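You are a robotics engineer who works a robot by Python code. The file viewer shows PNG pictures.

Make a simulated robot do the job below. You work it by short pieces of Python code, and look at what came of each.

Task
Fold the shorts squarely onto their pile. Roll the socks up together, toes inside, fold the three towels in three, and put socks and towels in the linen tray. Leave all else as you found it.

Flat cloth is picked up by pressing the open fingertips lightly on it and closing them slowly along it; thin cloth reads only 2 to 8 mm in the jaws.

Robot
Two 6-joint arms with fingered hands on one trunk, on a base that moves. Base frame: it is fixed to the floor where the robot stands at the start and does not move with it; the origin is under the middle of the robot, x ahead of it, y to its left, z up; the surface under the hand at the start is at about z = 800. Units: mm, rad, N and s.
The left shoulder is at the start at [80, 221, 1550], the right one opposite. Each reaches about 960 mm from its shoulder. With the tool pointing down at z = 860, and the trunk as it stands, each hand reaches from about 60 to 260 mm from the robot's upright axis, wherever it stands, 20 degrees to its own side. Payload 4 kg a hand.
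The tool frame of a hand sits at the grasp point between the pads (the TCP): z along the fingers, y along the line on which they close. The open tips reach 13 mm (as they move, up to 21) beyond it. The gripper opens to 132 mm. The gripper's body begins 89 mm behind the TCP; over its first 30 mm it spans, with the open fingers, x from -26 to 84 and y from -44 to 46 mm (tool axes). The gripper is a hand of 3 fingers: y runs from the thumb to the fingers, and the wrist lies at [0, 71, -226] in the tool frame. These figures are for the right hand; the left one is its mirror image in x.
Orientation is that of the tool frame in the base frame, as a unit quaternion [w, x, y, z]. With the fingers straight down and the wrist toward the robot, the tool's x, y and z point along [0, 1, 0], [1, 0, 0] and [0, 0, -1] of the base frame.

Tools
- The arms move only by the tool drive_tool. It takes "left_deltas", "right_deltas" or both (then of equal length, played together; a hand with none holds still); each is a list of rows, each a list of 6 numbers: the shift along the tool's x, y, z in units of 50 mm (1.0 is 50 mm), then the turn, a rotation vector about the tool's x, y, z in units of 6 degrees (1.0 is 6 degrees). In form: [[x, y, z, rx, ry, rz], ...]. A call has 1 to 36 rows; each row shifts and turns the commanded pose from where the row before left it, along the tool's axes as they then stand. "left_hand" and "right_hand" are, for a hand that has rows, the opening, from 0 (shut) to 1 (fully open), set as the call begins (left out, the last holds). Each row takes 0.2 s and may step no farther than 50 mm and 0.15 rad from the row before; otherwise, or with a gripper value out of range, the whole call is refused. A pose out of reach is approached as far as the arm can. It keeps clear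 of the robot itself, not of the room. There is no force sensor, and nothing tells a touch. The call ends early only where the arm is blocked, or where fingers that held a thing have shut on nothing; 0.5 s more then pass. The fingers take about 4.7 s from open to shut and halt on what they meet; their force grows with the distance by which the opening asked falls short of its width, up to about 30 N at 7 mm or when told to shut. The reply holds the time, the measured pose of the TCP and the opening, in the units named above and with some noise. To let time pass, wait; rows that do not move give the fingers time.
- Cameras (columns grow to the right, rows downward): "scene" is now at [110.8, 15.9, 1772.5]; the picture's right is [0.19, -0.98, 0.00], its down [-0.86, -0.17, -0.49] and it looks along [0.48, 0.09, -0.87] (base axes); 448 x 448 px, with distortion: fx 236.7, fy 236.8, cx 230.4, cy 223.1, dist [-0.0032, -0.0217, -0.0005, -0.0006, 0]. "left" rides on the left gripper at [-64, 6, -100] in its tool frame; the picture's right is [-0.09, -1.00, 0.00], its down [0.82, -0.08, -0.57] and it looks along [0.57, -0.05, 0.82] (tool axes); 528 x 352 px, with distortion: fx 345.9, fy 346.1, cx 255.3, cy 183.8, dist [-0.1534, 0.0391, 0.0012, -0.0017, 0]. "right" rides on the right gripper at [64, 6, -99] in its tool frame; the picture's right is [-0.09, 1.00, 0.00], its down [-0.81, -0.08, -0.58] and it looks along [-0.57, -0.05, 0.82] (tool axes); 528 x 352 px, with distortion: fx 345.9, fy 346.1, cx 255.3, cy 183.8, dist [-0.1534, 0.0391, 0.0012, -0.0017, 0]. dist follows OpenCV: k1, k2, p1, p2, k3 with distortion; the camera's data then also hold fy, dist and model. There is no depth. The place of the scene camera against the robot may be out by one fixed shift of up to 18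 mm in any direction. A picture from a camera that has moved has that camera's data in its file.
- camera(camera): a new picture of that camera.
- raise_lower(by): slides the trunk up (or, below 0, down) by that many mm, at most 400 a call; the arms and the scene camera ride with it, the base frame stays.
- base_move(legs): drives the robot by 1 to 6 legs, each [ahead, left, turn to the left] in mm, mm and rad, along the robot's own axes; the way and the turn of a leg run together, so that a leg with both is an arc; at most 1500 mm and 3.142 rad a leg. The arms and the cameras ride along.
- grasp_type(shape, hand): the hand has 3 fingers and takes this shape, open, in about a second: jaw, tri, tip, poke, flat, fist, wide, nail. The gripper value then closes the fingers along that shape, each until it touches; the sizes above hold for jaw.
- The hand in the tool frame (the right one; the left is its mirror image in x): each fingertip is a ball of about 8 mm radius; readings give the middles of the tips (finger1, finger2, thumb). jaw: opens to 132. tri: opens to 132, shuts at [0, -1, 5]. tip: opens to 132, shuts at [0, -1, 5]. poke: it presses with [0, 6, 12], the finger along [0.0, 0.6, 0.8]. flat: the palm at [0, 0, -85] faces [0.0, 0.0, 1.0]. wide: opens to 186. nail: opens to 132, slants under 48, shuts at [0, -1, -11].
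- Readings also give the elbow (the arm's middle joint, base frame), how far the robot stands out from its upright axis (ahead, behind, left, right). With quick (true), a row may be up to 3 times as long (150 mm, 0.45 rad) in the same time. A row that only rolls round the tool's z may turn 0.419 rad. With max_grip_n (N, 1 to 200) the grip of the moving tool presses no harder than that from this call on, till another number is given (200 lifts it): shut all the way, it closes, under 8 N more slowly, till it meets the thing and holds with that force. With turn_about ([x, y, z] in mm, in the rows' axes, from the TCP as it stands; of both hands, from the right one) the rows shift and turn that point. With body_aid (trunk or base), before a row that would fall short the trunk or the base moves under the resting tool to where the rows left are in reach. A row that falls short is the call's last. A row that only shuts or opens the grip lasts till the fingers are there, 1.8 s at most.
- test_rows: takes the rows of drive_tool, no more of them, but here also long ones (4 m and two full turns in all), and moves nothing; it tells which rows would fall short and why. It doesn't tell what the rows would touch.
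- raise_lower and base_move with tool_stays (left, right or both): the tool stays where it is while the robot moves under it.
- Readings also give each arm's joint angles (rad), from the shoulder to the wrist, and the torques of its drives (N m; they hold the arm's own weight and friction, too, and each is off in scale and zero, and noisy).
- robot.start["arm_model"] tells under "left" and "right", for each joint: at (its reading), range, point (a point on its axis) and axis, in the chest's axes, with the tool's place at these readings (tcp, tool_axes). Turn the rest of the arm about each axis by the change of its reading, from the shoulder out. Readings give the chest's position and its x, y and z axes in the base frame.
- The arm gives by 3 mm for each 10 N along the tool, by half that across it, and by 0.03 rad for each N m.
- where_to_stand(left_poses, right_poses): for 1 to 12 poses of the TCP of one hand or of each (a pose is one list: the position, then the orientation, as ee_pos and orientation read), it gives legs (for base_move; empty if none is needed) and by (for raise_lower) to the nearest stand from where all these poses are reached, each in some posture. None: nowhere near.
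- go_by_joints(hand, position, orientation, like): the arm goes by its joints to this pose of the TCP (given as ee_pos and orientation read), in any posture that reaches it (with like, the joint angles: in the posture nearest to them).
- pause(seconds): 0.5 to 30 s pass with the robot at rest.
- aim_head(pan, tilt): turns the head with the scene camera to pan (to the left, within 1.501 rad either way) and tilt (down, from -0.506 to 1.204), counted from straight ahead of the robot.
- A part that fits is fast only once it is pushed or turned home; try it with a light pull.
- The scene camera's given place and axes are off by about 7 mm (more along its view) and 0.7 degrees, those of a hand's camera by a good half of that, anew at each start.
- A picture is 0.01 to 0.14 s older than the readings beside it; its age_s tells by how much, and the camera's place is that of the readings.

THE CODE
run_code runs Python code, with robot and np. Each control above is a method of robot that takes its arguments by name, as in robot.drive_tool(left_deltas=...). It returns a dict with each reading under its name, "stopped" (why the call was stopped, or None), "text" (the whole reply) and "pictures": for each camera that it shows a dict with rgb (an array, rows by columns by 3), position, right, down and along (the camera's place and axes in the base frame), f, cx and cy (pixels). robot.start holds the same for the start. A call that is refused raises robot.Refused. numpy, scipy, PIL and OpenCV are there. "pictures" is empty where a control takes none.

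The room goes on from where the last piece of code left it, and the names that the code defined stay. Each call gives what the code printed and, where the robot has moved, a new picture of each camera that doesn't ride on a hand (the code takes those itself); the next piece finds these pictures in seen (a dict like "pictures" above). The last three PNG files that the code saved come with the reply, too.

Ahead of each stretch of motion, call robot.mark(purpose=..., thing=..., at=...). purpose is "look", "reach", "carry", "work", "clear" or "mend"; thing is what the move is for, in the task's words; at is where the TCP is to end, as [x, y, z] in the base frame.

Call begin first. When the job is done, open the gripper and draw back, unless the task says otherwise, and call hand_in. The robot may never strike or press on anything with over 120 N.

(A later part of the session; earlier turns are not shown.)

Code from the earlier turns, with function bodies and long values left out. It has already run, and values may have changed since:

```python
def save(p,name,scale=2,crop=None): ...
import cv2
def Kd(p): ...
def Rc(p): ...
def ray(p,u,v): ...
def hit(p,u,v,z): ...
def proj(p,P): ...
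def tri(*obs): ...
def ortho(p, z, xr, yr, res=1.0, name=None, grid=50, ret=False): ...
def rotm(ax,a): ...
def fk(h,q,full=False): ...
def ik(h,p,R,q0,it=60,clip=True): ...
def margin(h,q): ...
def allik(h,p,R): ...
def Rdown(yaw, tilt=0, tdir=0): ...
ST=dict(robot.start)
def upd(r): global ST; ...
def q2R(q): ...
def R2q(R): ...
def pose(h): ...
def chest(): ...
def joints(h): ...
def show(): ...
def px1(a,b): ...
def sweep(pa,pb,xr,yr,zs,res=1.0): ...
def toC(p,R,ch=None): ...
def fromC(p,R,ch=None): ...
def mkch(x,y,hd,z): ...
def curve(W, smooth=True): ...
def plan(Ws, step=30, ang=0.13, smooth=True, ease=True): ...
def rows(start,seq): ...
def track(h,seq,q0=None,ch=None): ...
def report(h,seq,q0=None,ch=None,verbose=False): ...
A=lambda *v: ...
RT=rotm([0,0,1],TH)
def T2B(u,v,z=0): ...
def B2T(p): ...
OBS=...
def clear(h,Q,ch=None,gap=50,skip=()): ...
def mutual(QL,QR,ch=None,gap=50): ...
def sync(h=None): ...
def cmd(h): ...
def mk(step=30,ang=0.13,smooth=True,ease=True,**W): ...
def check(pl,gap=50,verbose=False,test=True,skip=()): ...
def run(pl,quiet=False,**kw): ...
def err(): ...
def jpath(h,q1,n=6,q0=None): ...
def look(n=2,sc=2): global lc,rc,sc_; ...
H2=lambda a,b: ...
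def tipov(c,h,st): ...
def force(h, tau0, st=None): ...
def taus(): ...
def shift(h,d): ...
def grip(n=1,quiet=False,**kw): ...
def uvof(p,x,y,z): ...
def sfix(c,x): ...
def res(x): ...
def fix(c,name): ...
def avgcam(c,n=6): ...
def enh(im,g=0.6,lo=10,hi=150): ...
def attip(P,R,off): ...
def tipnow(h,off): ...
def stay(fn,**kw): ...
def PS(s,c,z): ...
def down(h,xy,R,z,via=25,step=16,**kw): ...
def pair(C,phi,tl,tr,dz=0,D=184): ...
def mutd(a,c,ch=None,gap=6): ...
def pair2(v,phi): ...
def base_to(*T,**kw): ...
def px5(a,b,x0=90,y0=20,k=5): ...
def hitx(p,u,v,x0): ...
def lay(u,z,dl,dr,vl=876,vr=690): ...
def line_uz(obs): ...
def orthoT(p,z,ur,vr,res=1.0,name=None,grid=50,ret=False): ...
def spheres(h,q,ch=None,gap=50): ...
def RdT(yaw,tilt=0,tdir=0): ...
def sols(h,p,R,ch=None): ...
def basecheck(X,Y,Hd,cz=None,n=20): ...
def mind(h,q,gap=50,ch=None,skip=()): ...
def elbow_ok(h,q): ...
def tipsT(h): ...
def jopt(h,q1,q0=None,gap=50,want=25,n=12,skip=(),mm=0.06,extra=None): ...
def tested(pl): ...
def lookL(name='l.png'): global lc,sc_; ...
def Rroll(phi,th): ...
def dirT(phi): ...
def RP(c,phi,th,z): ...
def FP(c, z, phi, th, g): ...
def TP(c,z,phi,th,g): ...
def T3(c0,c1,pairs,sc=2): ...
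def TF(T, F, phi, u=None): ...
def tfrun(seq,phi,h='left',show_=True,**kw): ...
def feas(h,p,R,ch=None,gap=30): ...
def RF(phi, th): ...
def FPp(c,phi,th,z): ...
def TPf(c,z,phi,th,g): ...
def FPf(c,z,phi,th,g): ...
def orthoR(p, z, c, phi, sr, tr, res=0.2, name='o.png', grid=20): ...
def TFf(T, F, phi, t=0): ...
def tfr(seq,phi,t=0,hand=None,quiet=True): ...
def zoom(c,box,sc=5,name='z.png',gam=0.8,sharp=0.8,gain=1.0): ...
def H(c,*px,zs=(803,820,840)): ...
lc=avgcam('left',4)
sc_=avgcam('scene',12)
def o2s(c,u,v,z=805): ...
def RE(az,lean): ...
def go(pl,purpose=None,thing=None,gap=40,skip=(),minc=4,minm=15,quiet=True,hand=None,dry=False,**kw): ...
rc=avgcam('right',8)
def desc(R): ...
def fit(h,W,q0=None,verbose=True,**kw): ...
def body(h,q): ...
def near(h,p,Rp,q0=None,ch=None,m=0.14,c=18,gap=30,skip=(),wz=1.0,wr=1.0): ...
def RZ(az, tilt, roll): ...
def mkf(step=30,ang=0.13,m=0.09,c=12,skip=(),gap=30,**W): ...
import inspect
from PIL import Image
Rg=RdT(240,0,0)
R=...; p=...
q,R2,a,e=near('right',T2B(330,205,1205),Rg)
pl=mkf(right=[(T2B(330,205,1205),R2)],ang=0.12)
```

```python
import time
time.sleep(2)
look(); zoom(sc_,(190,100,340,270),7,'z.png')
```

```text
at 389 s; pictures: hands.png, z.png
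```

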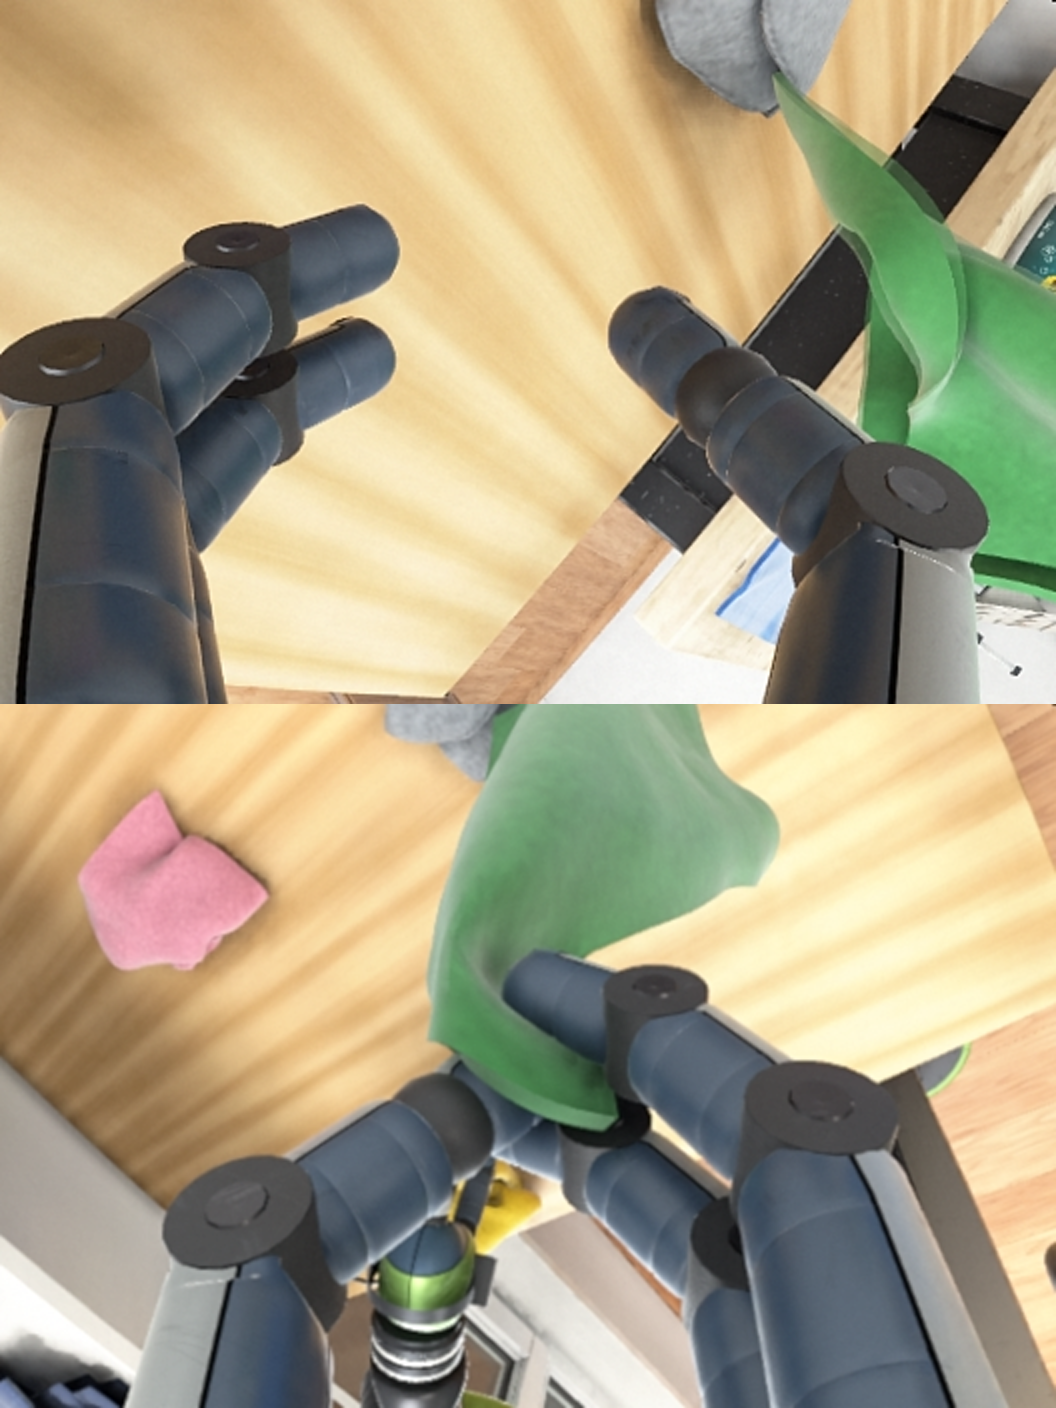

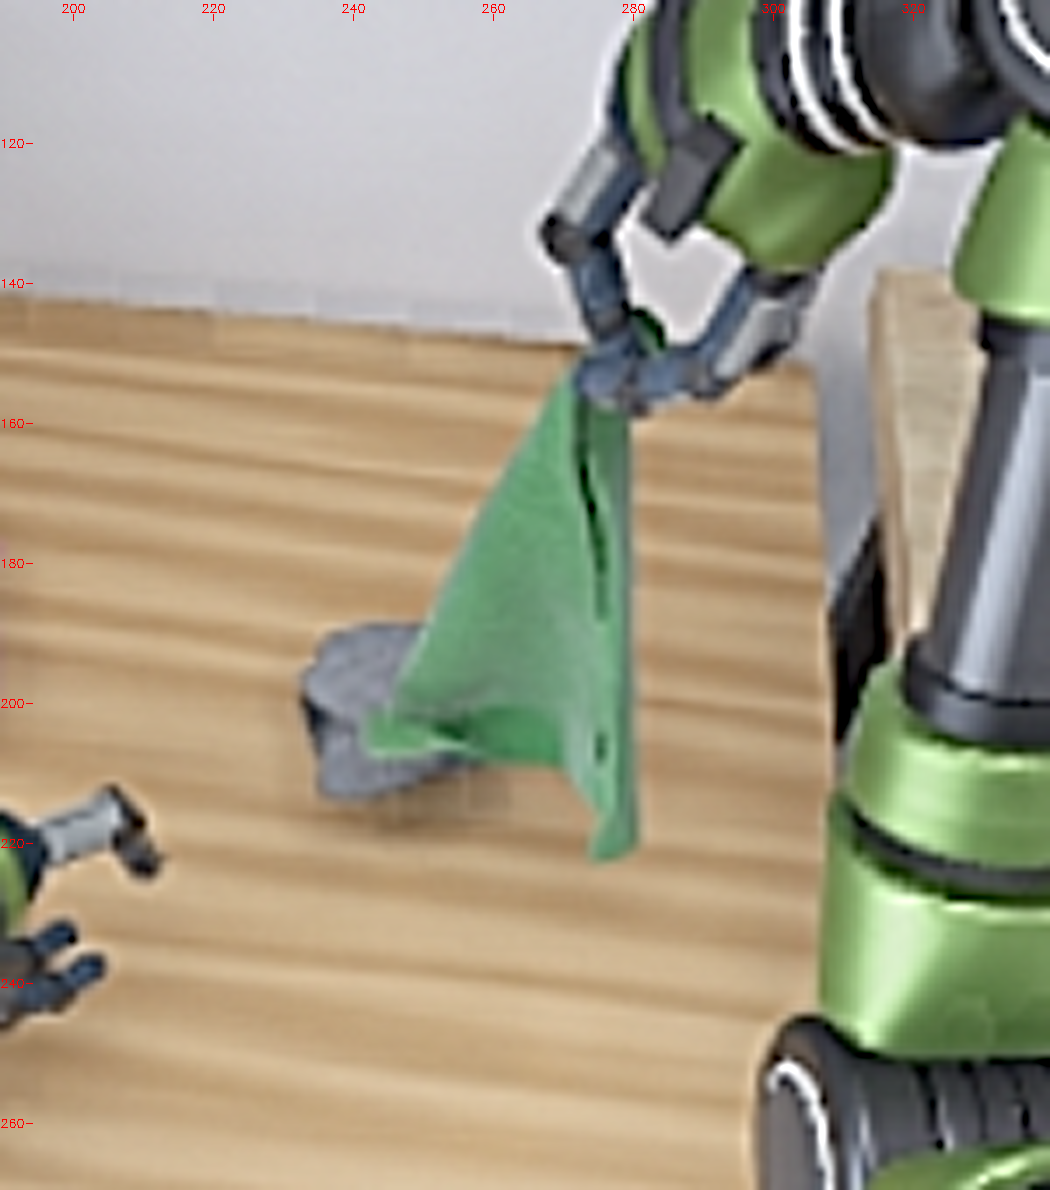

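```python
look(); zoom(sc_,(220,130,310,240),10,'z.png'); zoom(lc,(370,20,528,320),4,'z2.png')
print(B2T(lc['position']).round(0),B2T(rc['position']).round(0),B2T(sc_['position']).round(0))
```

```text
[ 220.  490. 1018.] [ 371.  151. 1302.] [-122.  272. 1636.]
at 389 s; pictures: hands.png, z.png, z2.png
```

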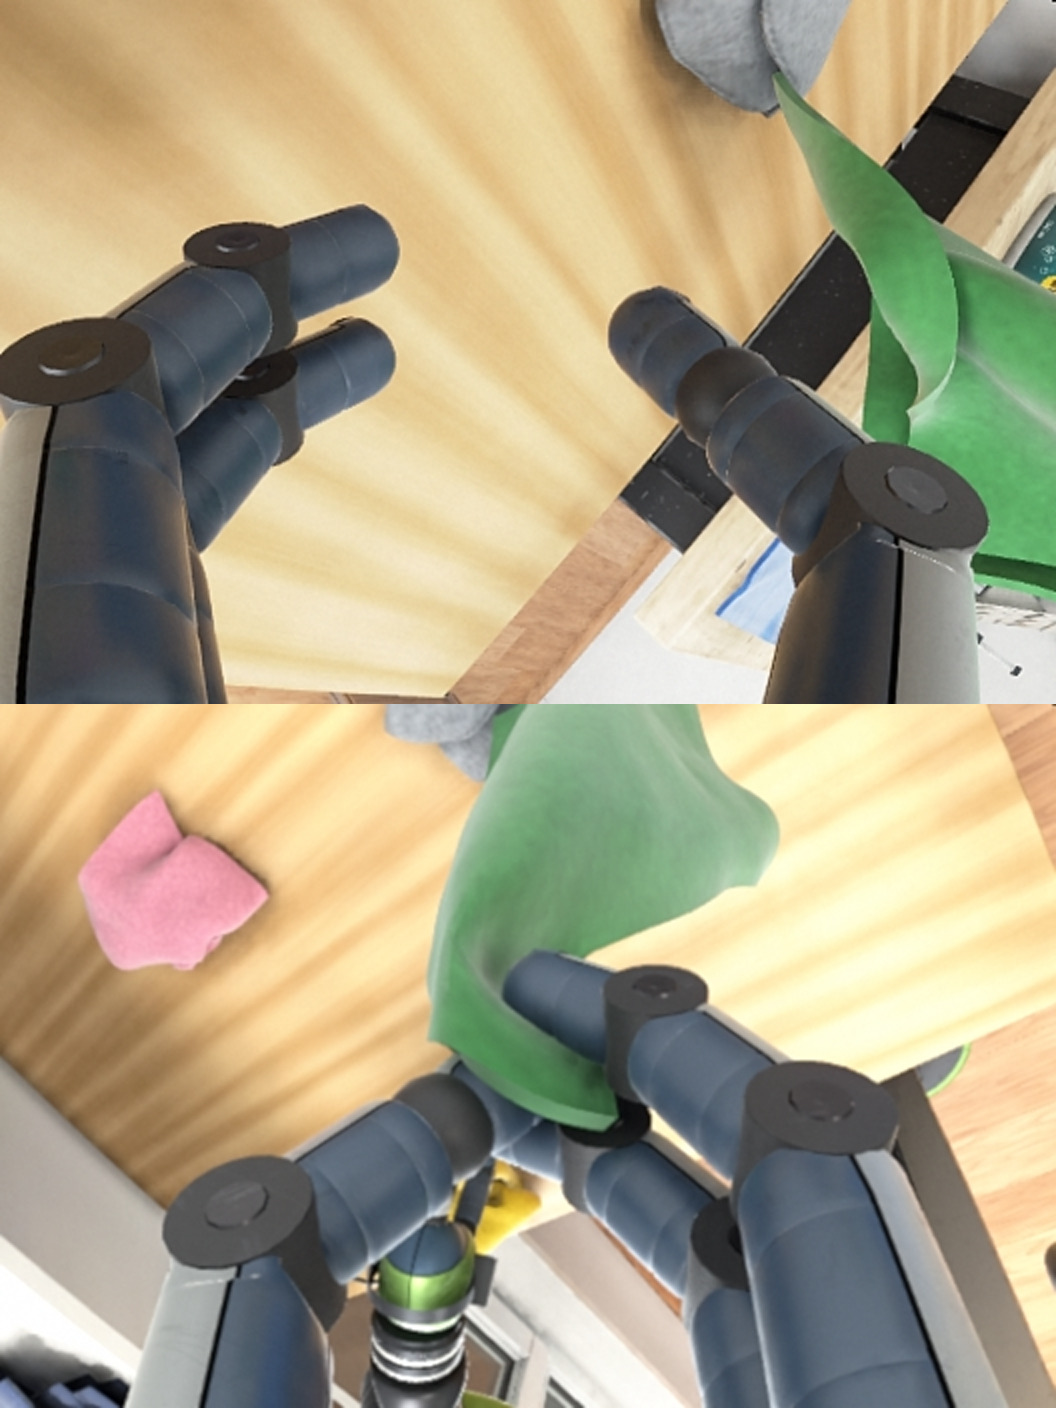

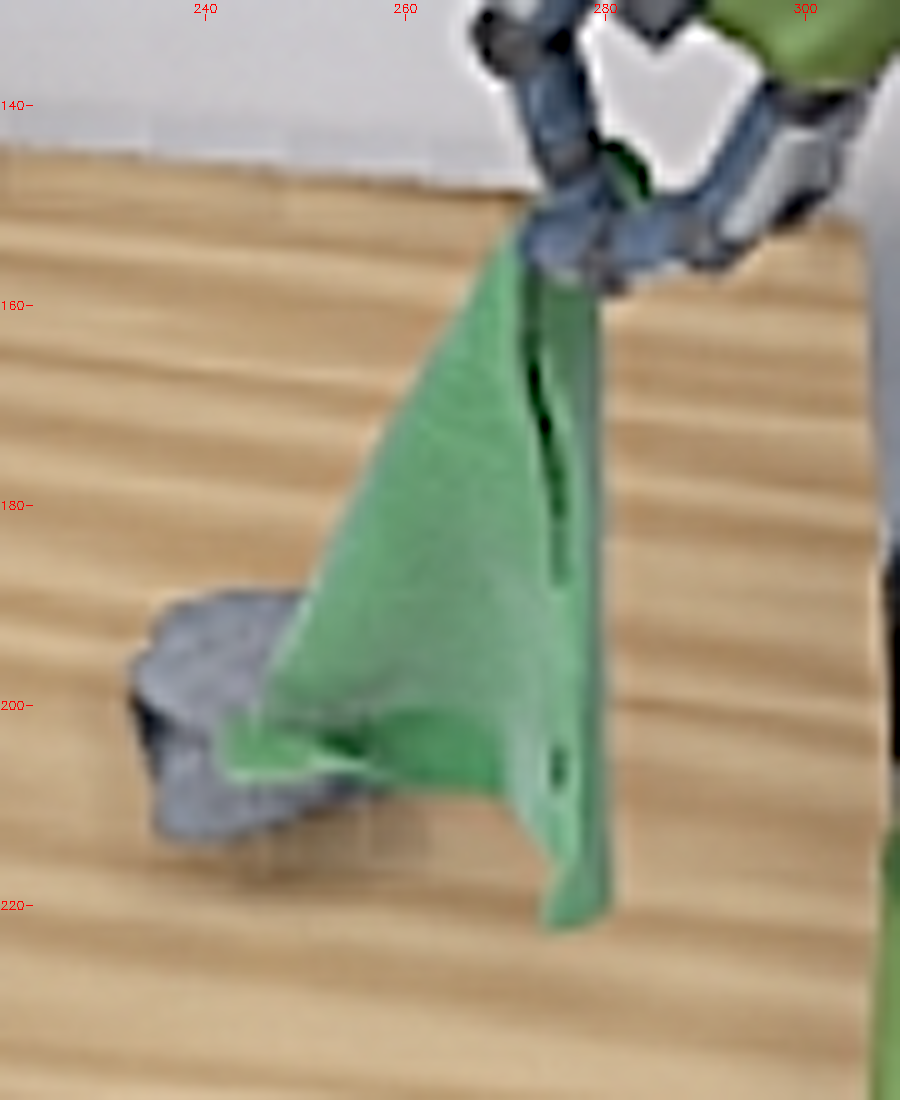

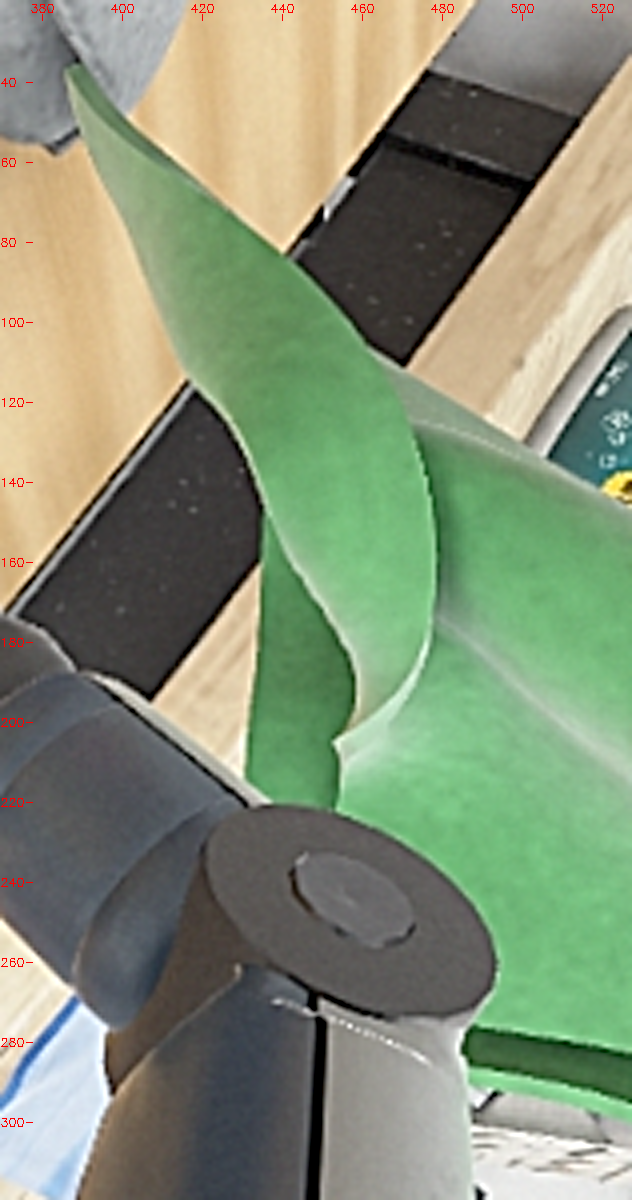

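```python
def tt(*o):
    X,e=tri(*o); print(B2T(X).round(0),e,'dist to R tcp %.0f'%np.linalg.norm(X-pose('right')[0])); return X
tt((rc,378,90),(sc_,274,222))
tt((rc,378,90),(sc_,280,220))
tt((rc,389,65),(sc_,280,220))
tt((lc,387,36),(sc_,242,205))
tt((lc,454,205),(sc_,242,205))
tt((lc,454,205),(sc_,256,206))
tt((lc,454,205),(sc_,275,207))
def epi(c0,px,c1,ds=range(100,900,50)):
    r=ray(c0,*px); o=np.array(c0['position'])
    for d in ds:
        P=o+r*d; print(d,B2T(P).round(0),proj(c1,P)[0].round(0),'%.0f'%np.linalg.norm(P-pose('right')[0]))
epi(lc,(387,36),sc_,range(200,500,25)); print(); epi(lc,(454,205),sc_,range(200,500,25))
im=np.asarray(lc['rgb']); 
def rotview(c,name='z.png',f=330,size=(900,900),look_at=None):
    # upright virtual camera
    o=np.array(c['position'],float); a=np.array(c['along'],float) if look_at is None else (look_at-o)/np.linalg.norm(look_at-o)
    r=np.cross(a,[0,0,1.]); r/=np.linalg.norm(r); d=np.cross(a,r)
    X,Y=np.meshgrid(np.arange(size[0])-size[0]/2,np.arange(size[1])-size[1]/2)
    P=o+(a*f+X[...,None]*r+Y[...,None]*d).reshape(-1,3)
    uv=proj(c,P).reshape(size[1],size[0],2).astype(np.float32)
    out=cv2.remap(np.asarray(c['rgb']),uv[...,0],uv[...,1],cv2.INTER_CUBIC); Image.fromarray(out).save(name)
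    return dict(position=o,right=r,down=d,along=a,f=f,size=size)
v=rotview(lc,'z.png',900,look_at=T2B(320,200,940))
```

```text
[262. 177. 981.] [0.3, 0.3] dist to R tcp 237
[265. 168. 995.] [8.1, 8.1] dist to R tcp 223
[276. 157. 975.] [0.5, 0.5] dist to R tcp 242
[385. 285. 866.] [4.7, 4.7] dist to R tcp 352
[298. 282. 984.] [11.6, 11.6] dist to R tcp 236
[310. 236. 974.] [8.5, 8.5] dist to R tcp 234
[328. 171. 960.] [4.8, 4.8] dist to R tcp 248
200 [326. 354. 916.] [222. 210.] 325
225 [339. 337. 903.] [227. 209.] 329
250 [352. 320. 891.] [232. 209.] 335
275 [366. 303. 878.] [237. 208.] 343
300 [379. 286. 865.] [242. 208.] 352
325 [392. 269. 853.] [246. 207.] 363
350 [405. 252. 840.] [250. 206.] 376
375 [419. 235. 827.] [255. 206.] 389
400 [432. 218. 815.] [259. 205.] 404
425 [445. 201. 802.] [262. 205.] 419
450 [458. 184. 789.] [266. 204.] 436
475 [472. 167. 777.] [270. 204.] 453

200 [281. 303. 982.] [235. 213.] 248
225 [289. 280. 978.] [242. 212.] 243
250 [296. 256. 973.] [250. 212.] 240
275 [304. 233. 969.] [257. 211.] 239
300 [311. 209. 965.] [264. 211.] 242
325 [319. 186. 960.] [271. 210.] 246
350 [327. 163. 956.] [277. 210.] 254
375 [334. 139. 951.] [284. 209.] 263
400 [342. 116. 947.] [291. 209.] 274
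425 [350.  93. 942.] [297. 208.] 287
450 [357.  69. 938.] [303. 208.] 302
475 [365.  46. 934.] [310. 207.] 318
at 389 s; pictures: z.png
```

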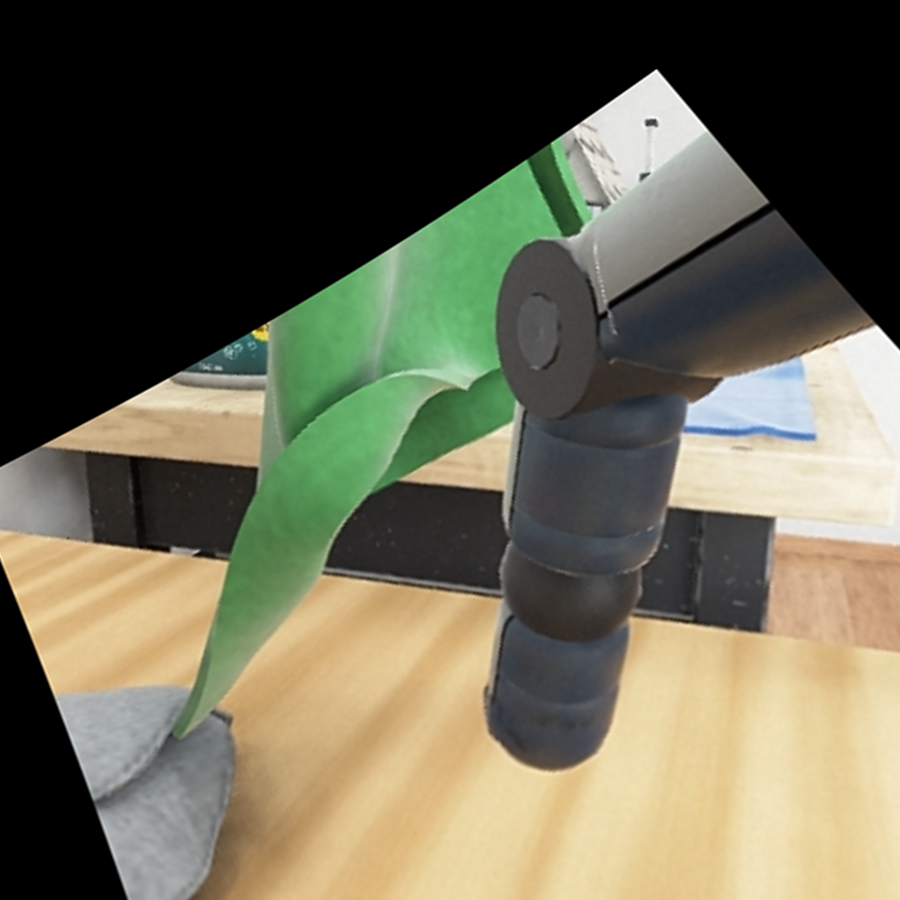

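```python
zoom(rc,(200,0,420,220),4,'z.png')
for P in [(262,180,985),(300,280,985)]:
  print(P)
  for roll in (90,60,-90):
    for tilt in (30,45,60,75,90):
        s=''
        for az in (300,315,330,345,0,15,30):
            f=feas('left',T2B(*P),RZ(az,tilt,roll))
            s+='   --    ' if f is None else ' %.2f/%3d'%(f[0],f[1])
        print(roll,tilt,s)
```

```text
(262, 180, 985)
90 30  0.06/108 0.25/115 0.44/123 0.54/131 0.53/136 0.56/140 0.29/145
90 45  0.22/110 0.46/128 0.51/140 0.48/144 0.50/143 0.56/144 0.24/149
90 60  0.36/122 0.60/132 0.53/145 0.51/152 0.55/149 0.44/145 0.13/146
90 75  0.45/116 0.70/127 0.62/145 0.61/150 0.66/151 0.17/144   --    
90 90  0.48/ 88 0.85/100 0.79/106 0.78/107 0.08/107   --       --    
60 30    --       --     0.10/122 0.24/128 0.36/133 0.45/138 0.50/143
60 45  0.00/109 0.18/121 0.36/130 0.51/136 0.52/139 0.58/143 0.62/148
60 60  0.21/119 0.44/133 0.50/146 0.49/148 0.52/145 0.61/145 0.74/139
60 75  0.40/123 0.61/133 0.55/149 0.54/156 0.60/148 0.70/140 0.66/123
60 90  0.54/109 0.74/121 0.68/137 0.67/137 0.74/137 0.71/127 0.52/103
-90 30  0.54/137 0.44/141 0.25/147 0.06/155   --       --       --    
-90 45  0.48/144 0.51/143 0.46/144 0.22/151   --       --       --    
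-90 60  0.51/148 0.53/150 0.60/145 0.36/148 0.10/155   --       --    
-90 75  0.61/126 0.62/126 0.70/126 0.45/126 0.16/126   --       --    
-90 90  0.78/ 97 0.79/ 97 0.85/ 97 0.48/ 97 0.18/ 97   --       --    
(300, 280, 985)
90 30    --     0.07/ 90 0.27/106 0.46/118 0.47/128 0.48/131 0.51/128
90 45  0.02/ 80 0.24/ 90 0.49/101 0.45/116 0.43/133 0.46/131 0.48/128
90 60  0.12/ 55 0.39/ 70 0.54/ 96 0.47/120 0.47/130 0.51/131 0.35/129
90 75  0.19/ 51 0.49/ 70 0.63/104 0.57/124 0.57/128 0.49/131 0.11/129
90 90  0.21/ 64 0.52/ 44 0.80/ 57 0.74/ 88 0.74/109 0.03/106   --    
60 30    --       --       --     0.11/106 0.25/114 0.37/119 0.45/123
60 45    --     0.02/101 0.20/108 0.38/120 0.45/133 0.47/129 0.53/126
60 60  0.02/ 66 0.24/ 81 0.48/101 0.44/120 0.44/130 0.49/127 0.58/124
60 75  0.17/ 52 0.44/ 70 0.55/ 99 0.50/127 0.51/128 0.57/125 0.68/122
60 90  0.28/ 63 0.58/ 79 0.68/ 89 0.63/114 0.64/127 0.71/124 0.65/122
-90 30  0.47/124 0.48/126 0.39/128 0.20/131 0.00/133   --       --    
-90 45  0.44/119 0.43/126 0.47/128 0.40/131 0.15/133   --       --    
-90 60  0.49/108 0.46/127 0.49/129 0.57/131 0.29/130 0.03/126   --    
-90 75  0.60/106 0.57/126 0.59/126 0.67/126 0.37/126 0.09/124   --    
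-90 90  0.22/ 70 0.74/ 96 0.76/ 97 0.75/ 97 0.39/ 97 0.10/ 97   --
at 389 s; pictures: z.png
```

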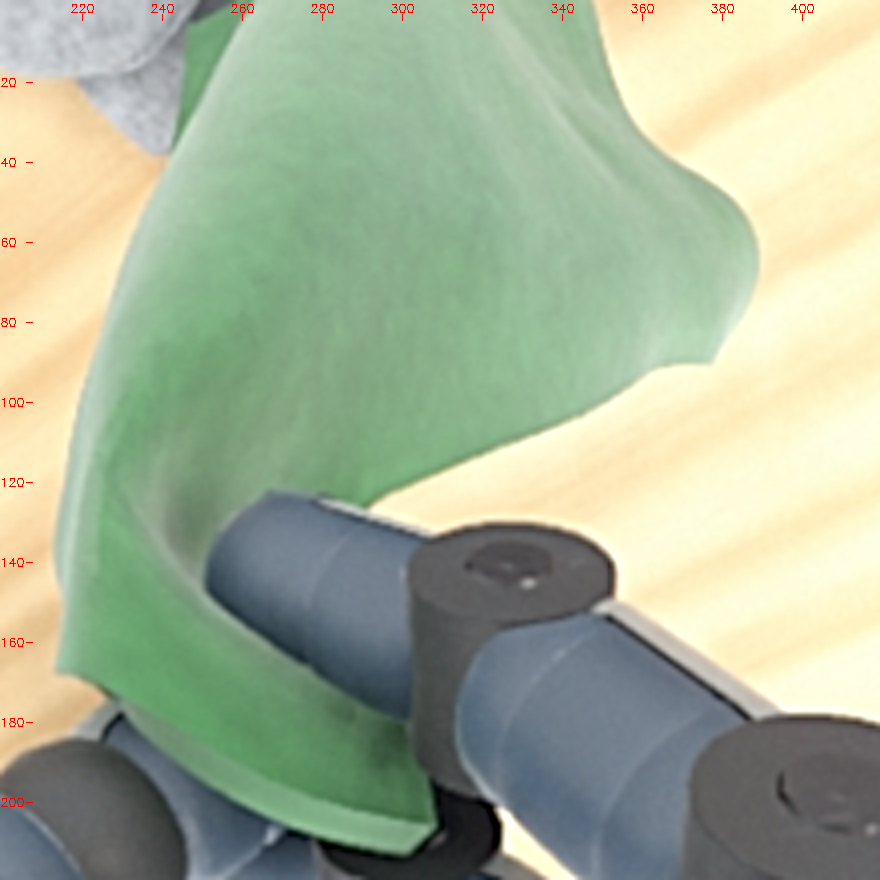

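```python
Rl=RZ(335,75,90)
P0=T2B(265,185,985)-Rl[:,2]*100
print(B2T(P0).round(0))
pl=mkf(left=[(T2B(180,330,985),RZ(325,58,135)),(P0,Rl)],ang=0.14)
print(desc(pl['left'][-1][1]))
go(pl,dry=True)
Q,E=track('left',pl['left']); print(np.round(Q[-1],2))
for p,R in pl['left'][::2]: print(B2T(p).round(0),desc(R))
```

```text
[ 177.  226. 1011.]
z az 335 tilt 75 | y az 65 el 0
left n14 err 0.000 margin 0.30 clear 21@0
  mutual (84, 'hand5', 'elbow', 13)
[-0.56 -0.54  2.21  1.06 -0.61  0.65]
[220. 395. 944.] z az 318 tilt 37 | y az 134 el -37
[204. 380. 957.] z az 328 tilt 39 | y az 122 el -36
[191. 363. 969.] z az 332 tilt 47 | y az 110 el -38
[181. 337. 982.] z az 328 tilt 55 | y az 89 el -37
[179. 307. 993.] z az 329 tilt 61 | y az 76 el -28
[ 177.  273. 1002.] z az 333 tilt 67 | y az 70 el -16
[ 177.  236. 1009.] z az 335 tilt 73 | y az 66 el -3
at 389 s; pictures: scene
```

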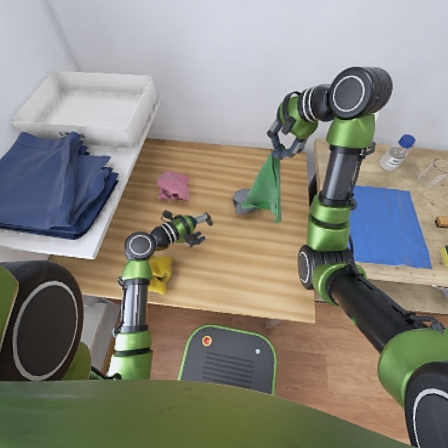

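```python
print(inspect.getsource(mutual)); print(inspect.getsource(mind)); 
print([k for k in ST.keys()])
print(B2T(ST['right_elbow']) if 'right_elbow' in ST else None)
import re
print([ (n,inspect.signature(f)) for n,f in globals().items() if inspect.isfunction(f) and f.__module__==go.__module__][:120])
```

```text
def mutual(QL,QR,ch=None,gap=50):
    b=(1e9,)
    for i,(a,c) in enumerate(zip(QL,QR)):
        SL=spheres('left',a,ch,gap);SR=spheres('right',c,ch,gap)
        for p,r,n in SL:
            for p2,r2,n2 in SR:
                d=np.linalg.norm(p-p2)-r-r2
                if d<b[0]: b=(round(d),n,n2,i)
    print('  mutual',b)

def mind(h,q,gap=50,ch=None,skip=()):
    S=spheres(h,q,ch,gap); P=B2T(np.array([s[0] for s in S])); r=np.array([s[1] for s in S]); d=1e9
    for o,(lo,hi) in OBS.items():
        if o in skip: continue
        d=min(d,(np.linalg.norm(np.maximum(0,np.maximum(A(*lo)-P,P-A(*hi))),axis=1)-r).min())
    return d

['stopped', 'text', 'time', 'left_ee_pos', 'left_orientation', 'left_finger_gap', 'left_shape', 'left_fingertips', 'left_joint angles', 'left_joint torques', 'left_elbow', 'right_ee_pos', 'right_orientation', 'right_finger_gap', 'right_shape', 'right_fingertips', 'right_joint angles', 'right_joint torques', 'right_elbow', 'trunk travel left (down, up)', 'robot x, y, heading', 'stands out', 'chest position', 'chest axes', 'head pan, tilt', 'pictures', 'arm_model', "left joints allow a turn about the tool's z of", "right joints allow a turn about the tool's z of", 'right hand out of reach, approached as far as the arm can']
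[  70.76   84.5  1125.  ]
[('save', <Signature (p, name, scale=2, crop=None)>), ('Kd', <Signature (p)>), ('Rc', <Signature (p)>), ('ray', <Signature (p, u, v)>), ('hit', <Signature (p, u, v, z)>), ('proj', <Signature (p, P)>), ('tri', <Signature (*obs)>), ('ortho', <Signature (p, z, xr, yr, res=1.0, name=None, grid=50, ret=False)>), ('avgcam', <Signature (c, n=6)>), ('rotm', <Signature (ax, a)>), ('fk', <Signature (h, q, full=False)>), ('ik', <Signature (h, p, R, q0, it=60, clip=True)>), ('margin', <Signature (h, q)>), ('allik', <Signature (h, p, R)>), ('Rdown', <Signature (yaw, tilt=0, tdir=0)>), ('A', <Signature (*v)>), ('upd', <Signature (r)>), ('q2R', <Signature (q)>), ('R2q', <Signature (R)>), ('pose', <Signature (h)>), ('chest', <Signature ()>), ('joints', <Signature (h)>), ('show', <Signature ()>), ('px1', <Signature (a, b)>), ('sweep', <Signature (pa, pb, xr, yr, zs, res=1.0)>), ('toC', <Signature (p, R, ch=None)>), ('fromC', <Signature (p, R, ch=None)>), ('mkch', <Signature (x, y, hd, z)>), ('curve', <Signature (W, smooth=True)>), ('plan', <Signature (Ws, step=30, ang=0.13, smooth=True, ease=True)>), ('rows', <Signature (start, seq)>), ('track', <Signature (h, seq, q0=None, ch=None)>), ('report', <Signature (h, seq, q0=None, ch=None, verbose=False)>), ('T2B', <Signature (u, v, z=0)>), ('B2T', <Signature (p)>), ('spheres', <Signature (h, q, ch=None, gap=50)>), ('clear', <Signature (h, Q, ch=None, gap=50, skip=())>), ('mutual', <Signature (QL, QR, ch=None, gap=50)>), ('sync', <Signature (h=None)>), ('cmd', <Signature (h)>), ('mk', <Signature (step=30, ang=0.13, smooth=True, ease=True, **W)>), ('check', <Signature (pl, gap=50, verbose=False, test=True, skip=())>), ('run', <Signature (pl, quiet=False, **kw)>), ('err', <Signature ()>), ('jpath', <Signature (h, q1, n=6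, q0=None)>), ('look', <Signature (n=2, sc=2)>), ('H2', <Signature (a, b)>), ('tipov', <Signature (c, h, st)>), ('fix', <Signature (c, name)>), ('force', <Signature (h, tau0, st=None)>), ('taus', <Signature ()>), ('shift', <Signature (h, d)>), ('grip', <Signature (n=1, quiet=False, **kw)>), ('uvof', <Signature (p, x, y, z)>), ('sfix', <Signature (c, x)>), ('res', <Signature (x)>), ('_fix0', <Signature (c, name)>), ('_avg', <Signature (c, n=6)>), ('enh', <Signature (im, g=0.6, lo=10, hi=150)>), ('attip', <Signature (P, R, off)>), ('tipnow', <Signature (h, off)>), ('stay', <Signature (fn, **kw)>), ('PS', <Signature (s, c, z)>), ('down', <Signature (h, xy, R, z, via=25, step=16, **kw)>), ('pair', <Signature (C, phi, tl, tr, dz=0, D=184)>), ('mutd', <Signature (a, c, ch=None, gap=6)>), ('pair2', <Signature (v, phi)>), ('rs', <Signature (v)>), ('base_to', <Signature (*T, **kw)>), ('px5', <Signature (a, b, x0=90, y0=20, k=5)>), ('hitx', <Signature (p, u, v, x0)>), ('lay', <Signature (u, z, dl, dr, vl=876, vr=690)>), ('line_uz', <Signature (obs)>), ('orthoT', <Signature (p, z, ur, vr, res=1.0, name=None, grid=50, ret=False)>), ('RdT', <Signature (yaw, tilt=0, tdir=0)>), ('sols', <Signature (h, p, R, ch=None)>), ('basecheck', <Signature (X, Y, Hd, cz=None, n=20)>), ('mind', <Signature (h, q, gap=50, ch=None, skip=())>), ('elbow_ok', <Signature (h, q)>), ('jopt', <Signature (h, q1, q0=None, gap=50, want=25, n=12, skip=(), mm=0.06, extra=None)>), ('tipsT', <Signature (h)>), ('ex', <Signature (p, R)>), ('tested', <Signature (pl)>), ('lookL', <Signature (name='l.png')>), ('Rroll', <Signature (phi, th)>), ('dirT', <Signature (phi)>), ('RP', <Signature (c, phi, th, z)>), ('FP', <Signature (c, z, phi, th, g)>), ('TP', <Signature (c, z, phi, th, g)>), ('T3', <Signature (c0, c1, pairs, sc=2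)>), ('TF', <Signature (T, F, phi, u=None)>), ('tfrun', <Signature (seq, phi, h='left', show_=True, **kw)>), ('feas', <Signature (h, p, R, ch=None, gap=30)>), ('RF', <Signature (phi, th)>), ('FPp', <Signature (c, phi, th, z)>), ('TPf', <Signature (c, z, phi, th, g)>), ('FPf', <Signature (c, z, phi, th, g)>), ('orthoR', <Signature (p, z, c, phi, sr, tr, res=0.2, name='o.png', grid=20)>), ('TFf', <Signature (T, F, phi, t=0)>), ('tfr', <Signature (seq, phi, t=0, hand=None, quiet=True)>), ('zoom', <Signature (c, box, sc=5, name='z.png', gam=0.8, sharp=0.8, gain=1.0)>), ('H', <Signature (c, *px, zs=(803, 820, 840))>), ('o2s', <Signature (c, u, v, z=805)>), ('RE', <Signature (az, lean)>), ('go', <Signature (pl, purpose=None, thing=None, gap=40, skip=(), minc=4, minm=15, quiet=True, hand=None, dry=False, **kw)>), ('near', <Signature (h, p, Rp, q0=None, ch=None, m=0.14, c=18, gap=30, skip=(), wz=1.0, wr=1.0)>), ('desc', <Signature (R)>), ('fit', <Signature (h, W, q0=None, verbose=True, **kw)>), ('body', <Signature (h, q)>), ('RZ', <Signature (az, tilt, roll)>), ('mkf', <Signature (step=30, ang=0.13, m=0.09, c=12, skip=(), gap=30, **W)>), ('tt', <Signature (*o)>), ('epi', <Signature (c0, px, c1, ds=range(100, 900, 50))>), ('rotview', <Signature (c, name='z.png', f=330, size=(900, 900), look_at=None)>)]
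at 389 s; pictures: none, as the robot has not moved
```

```python
go(pl,'reach','towels')
look(); zoom(sc_,(200,130,320,270),8,'z.png')
```

```text
left n14 err 0.000 margin 0.30 clear 21@0
  mutual (84, 'hand5', 'elbow', 13)
at 392 s; pictures: scene, hands.png, z.png
```

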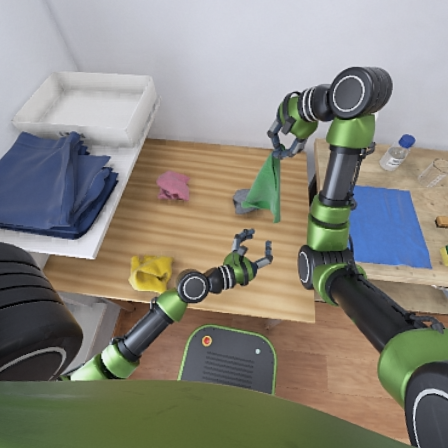

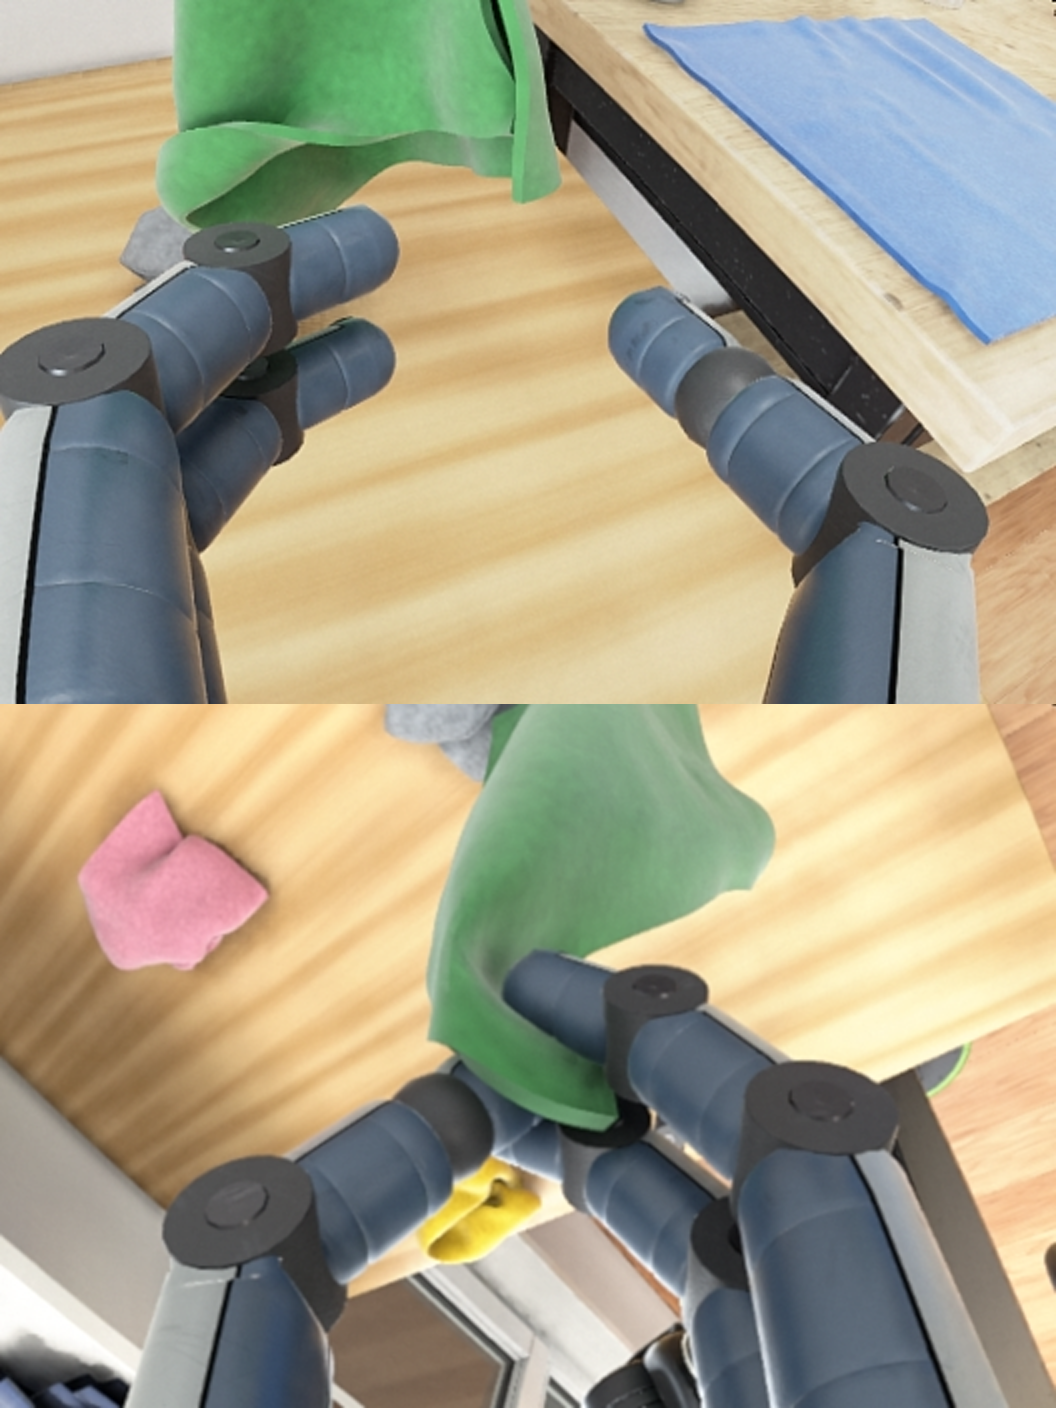

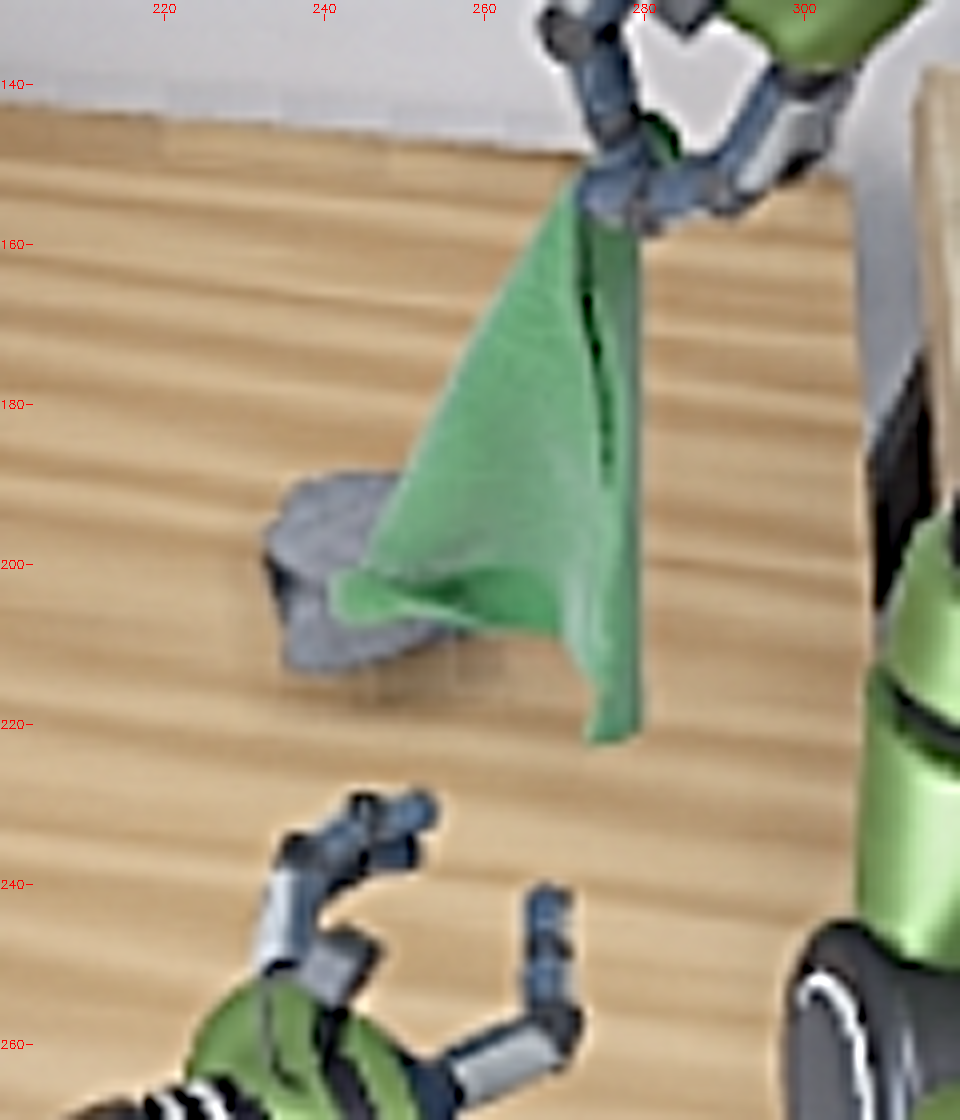

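```python
look(3); zoom(lc,(170,0,310,130),8,'z.png'); zoom(rc,(320,20,410,120),8,'z2.png')
```

```text
at 392 s; pictures: hands.png, z.png, z2.png
```

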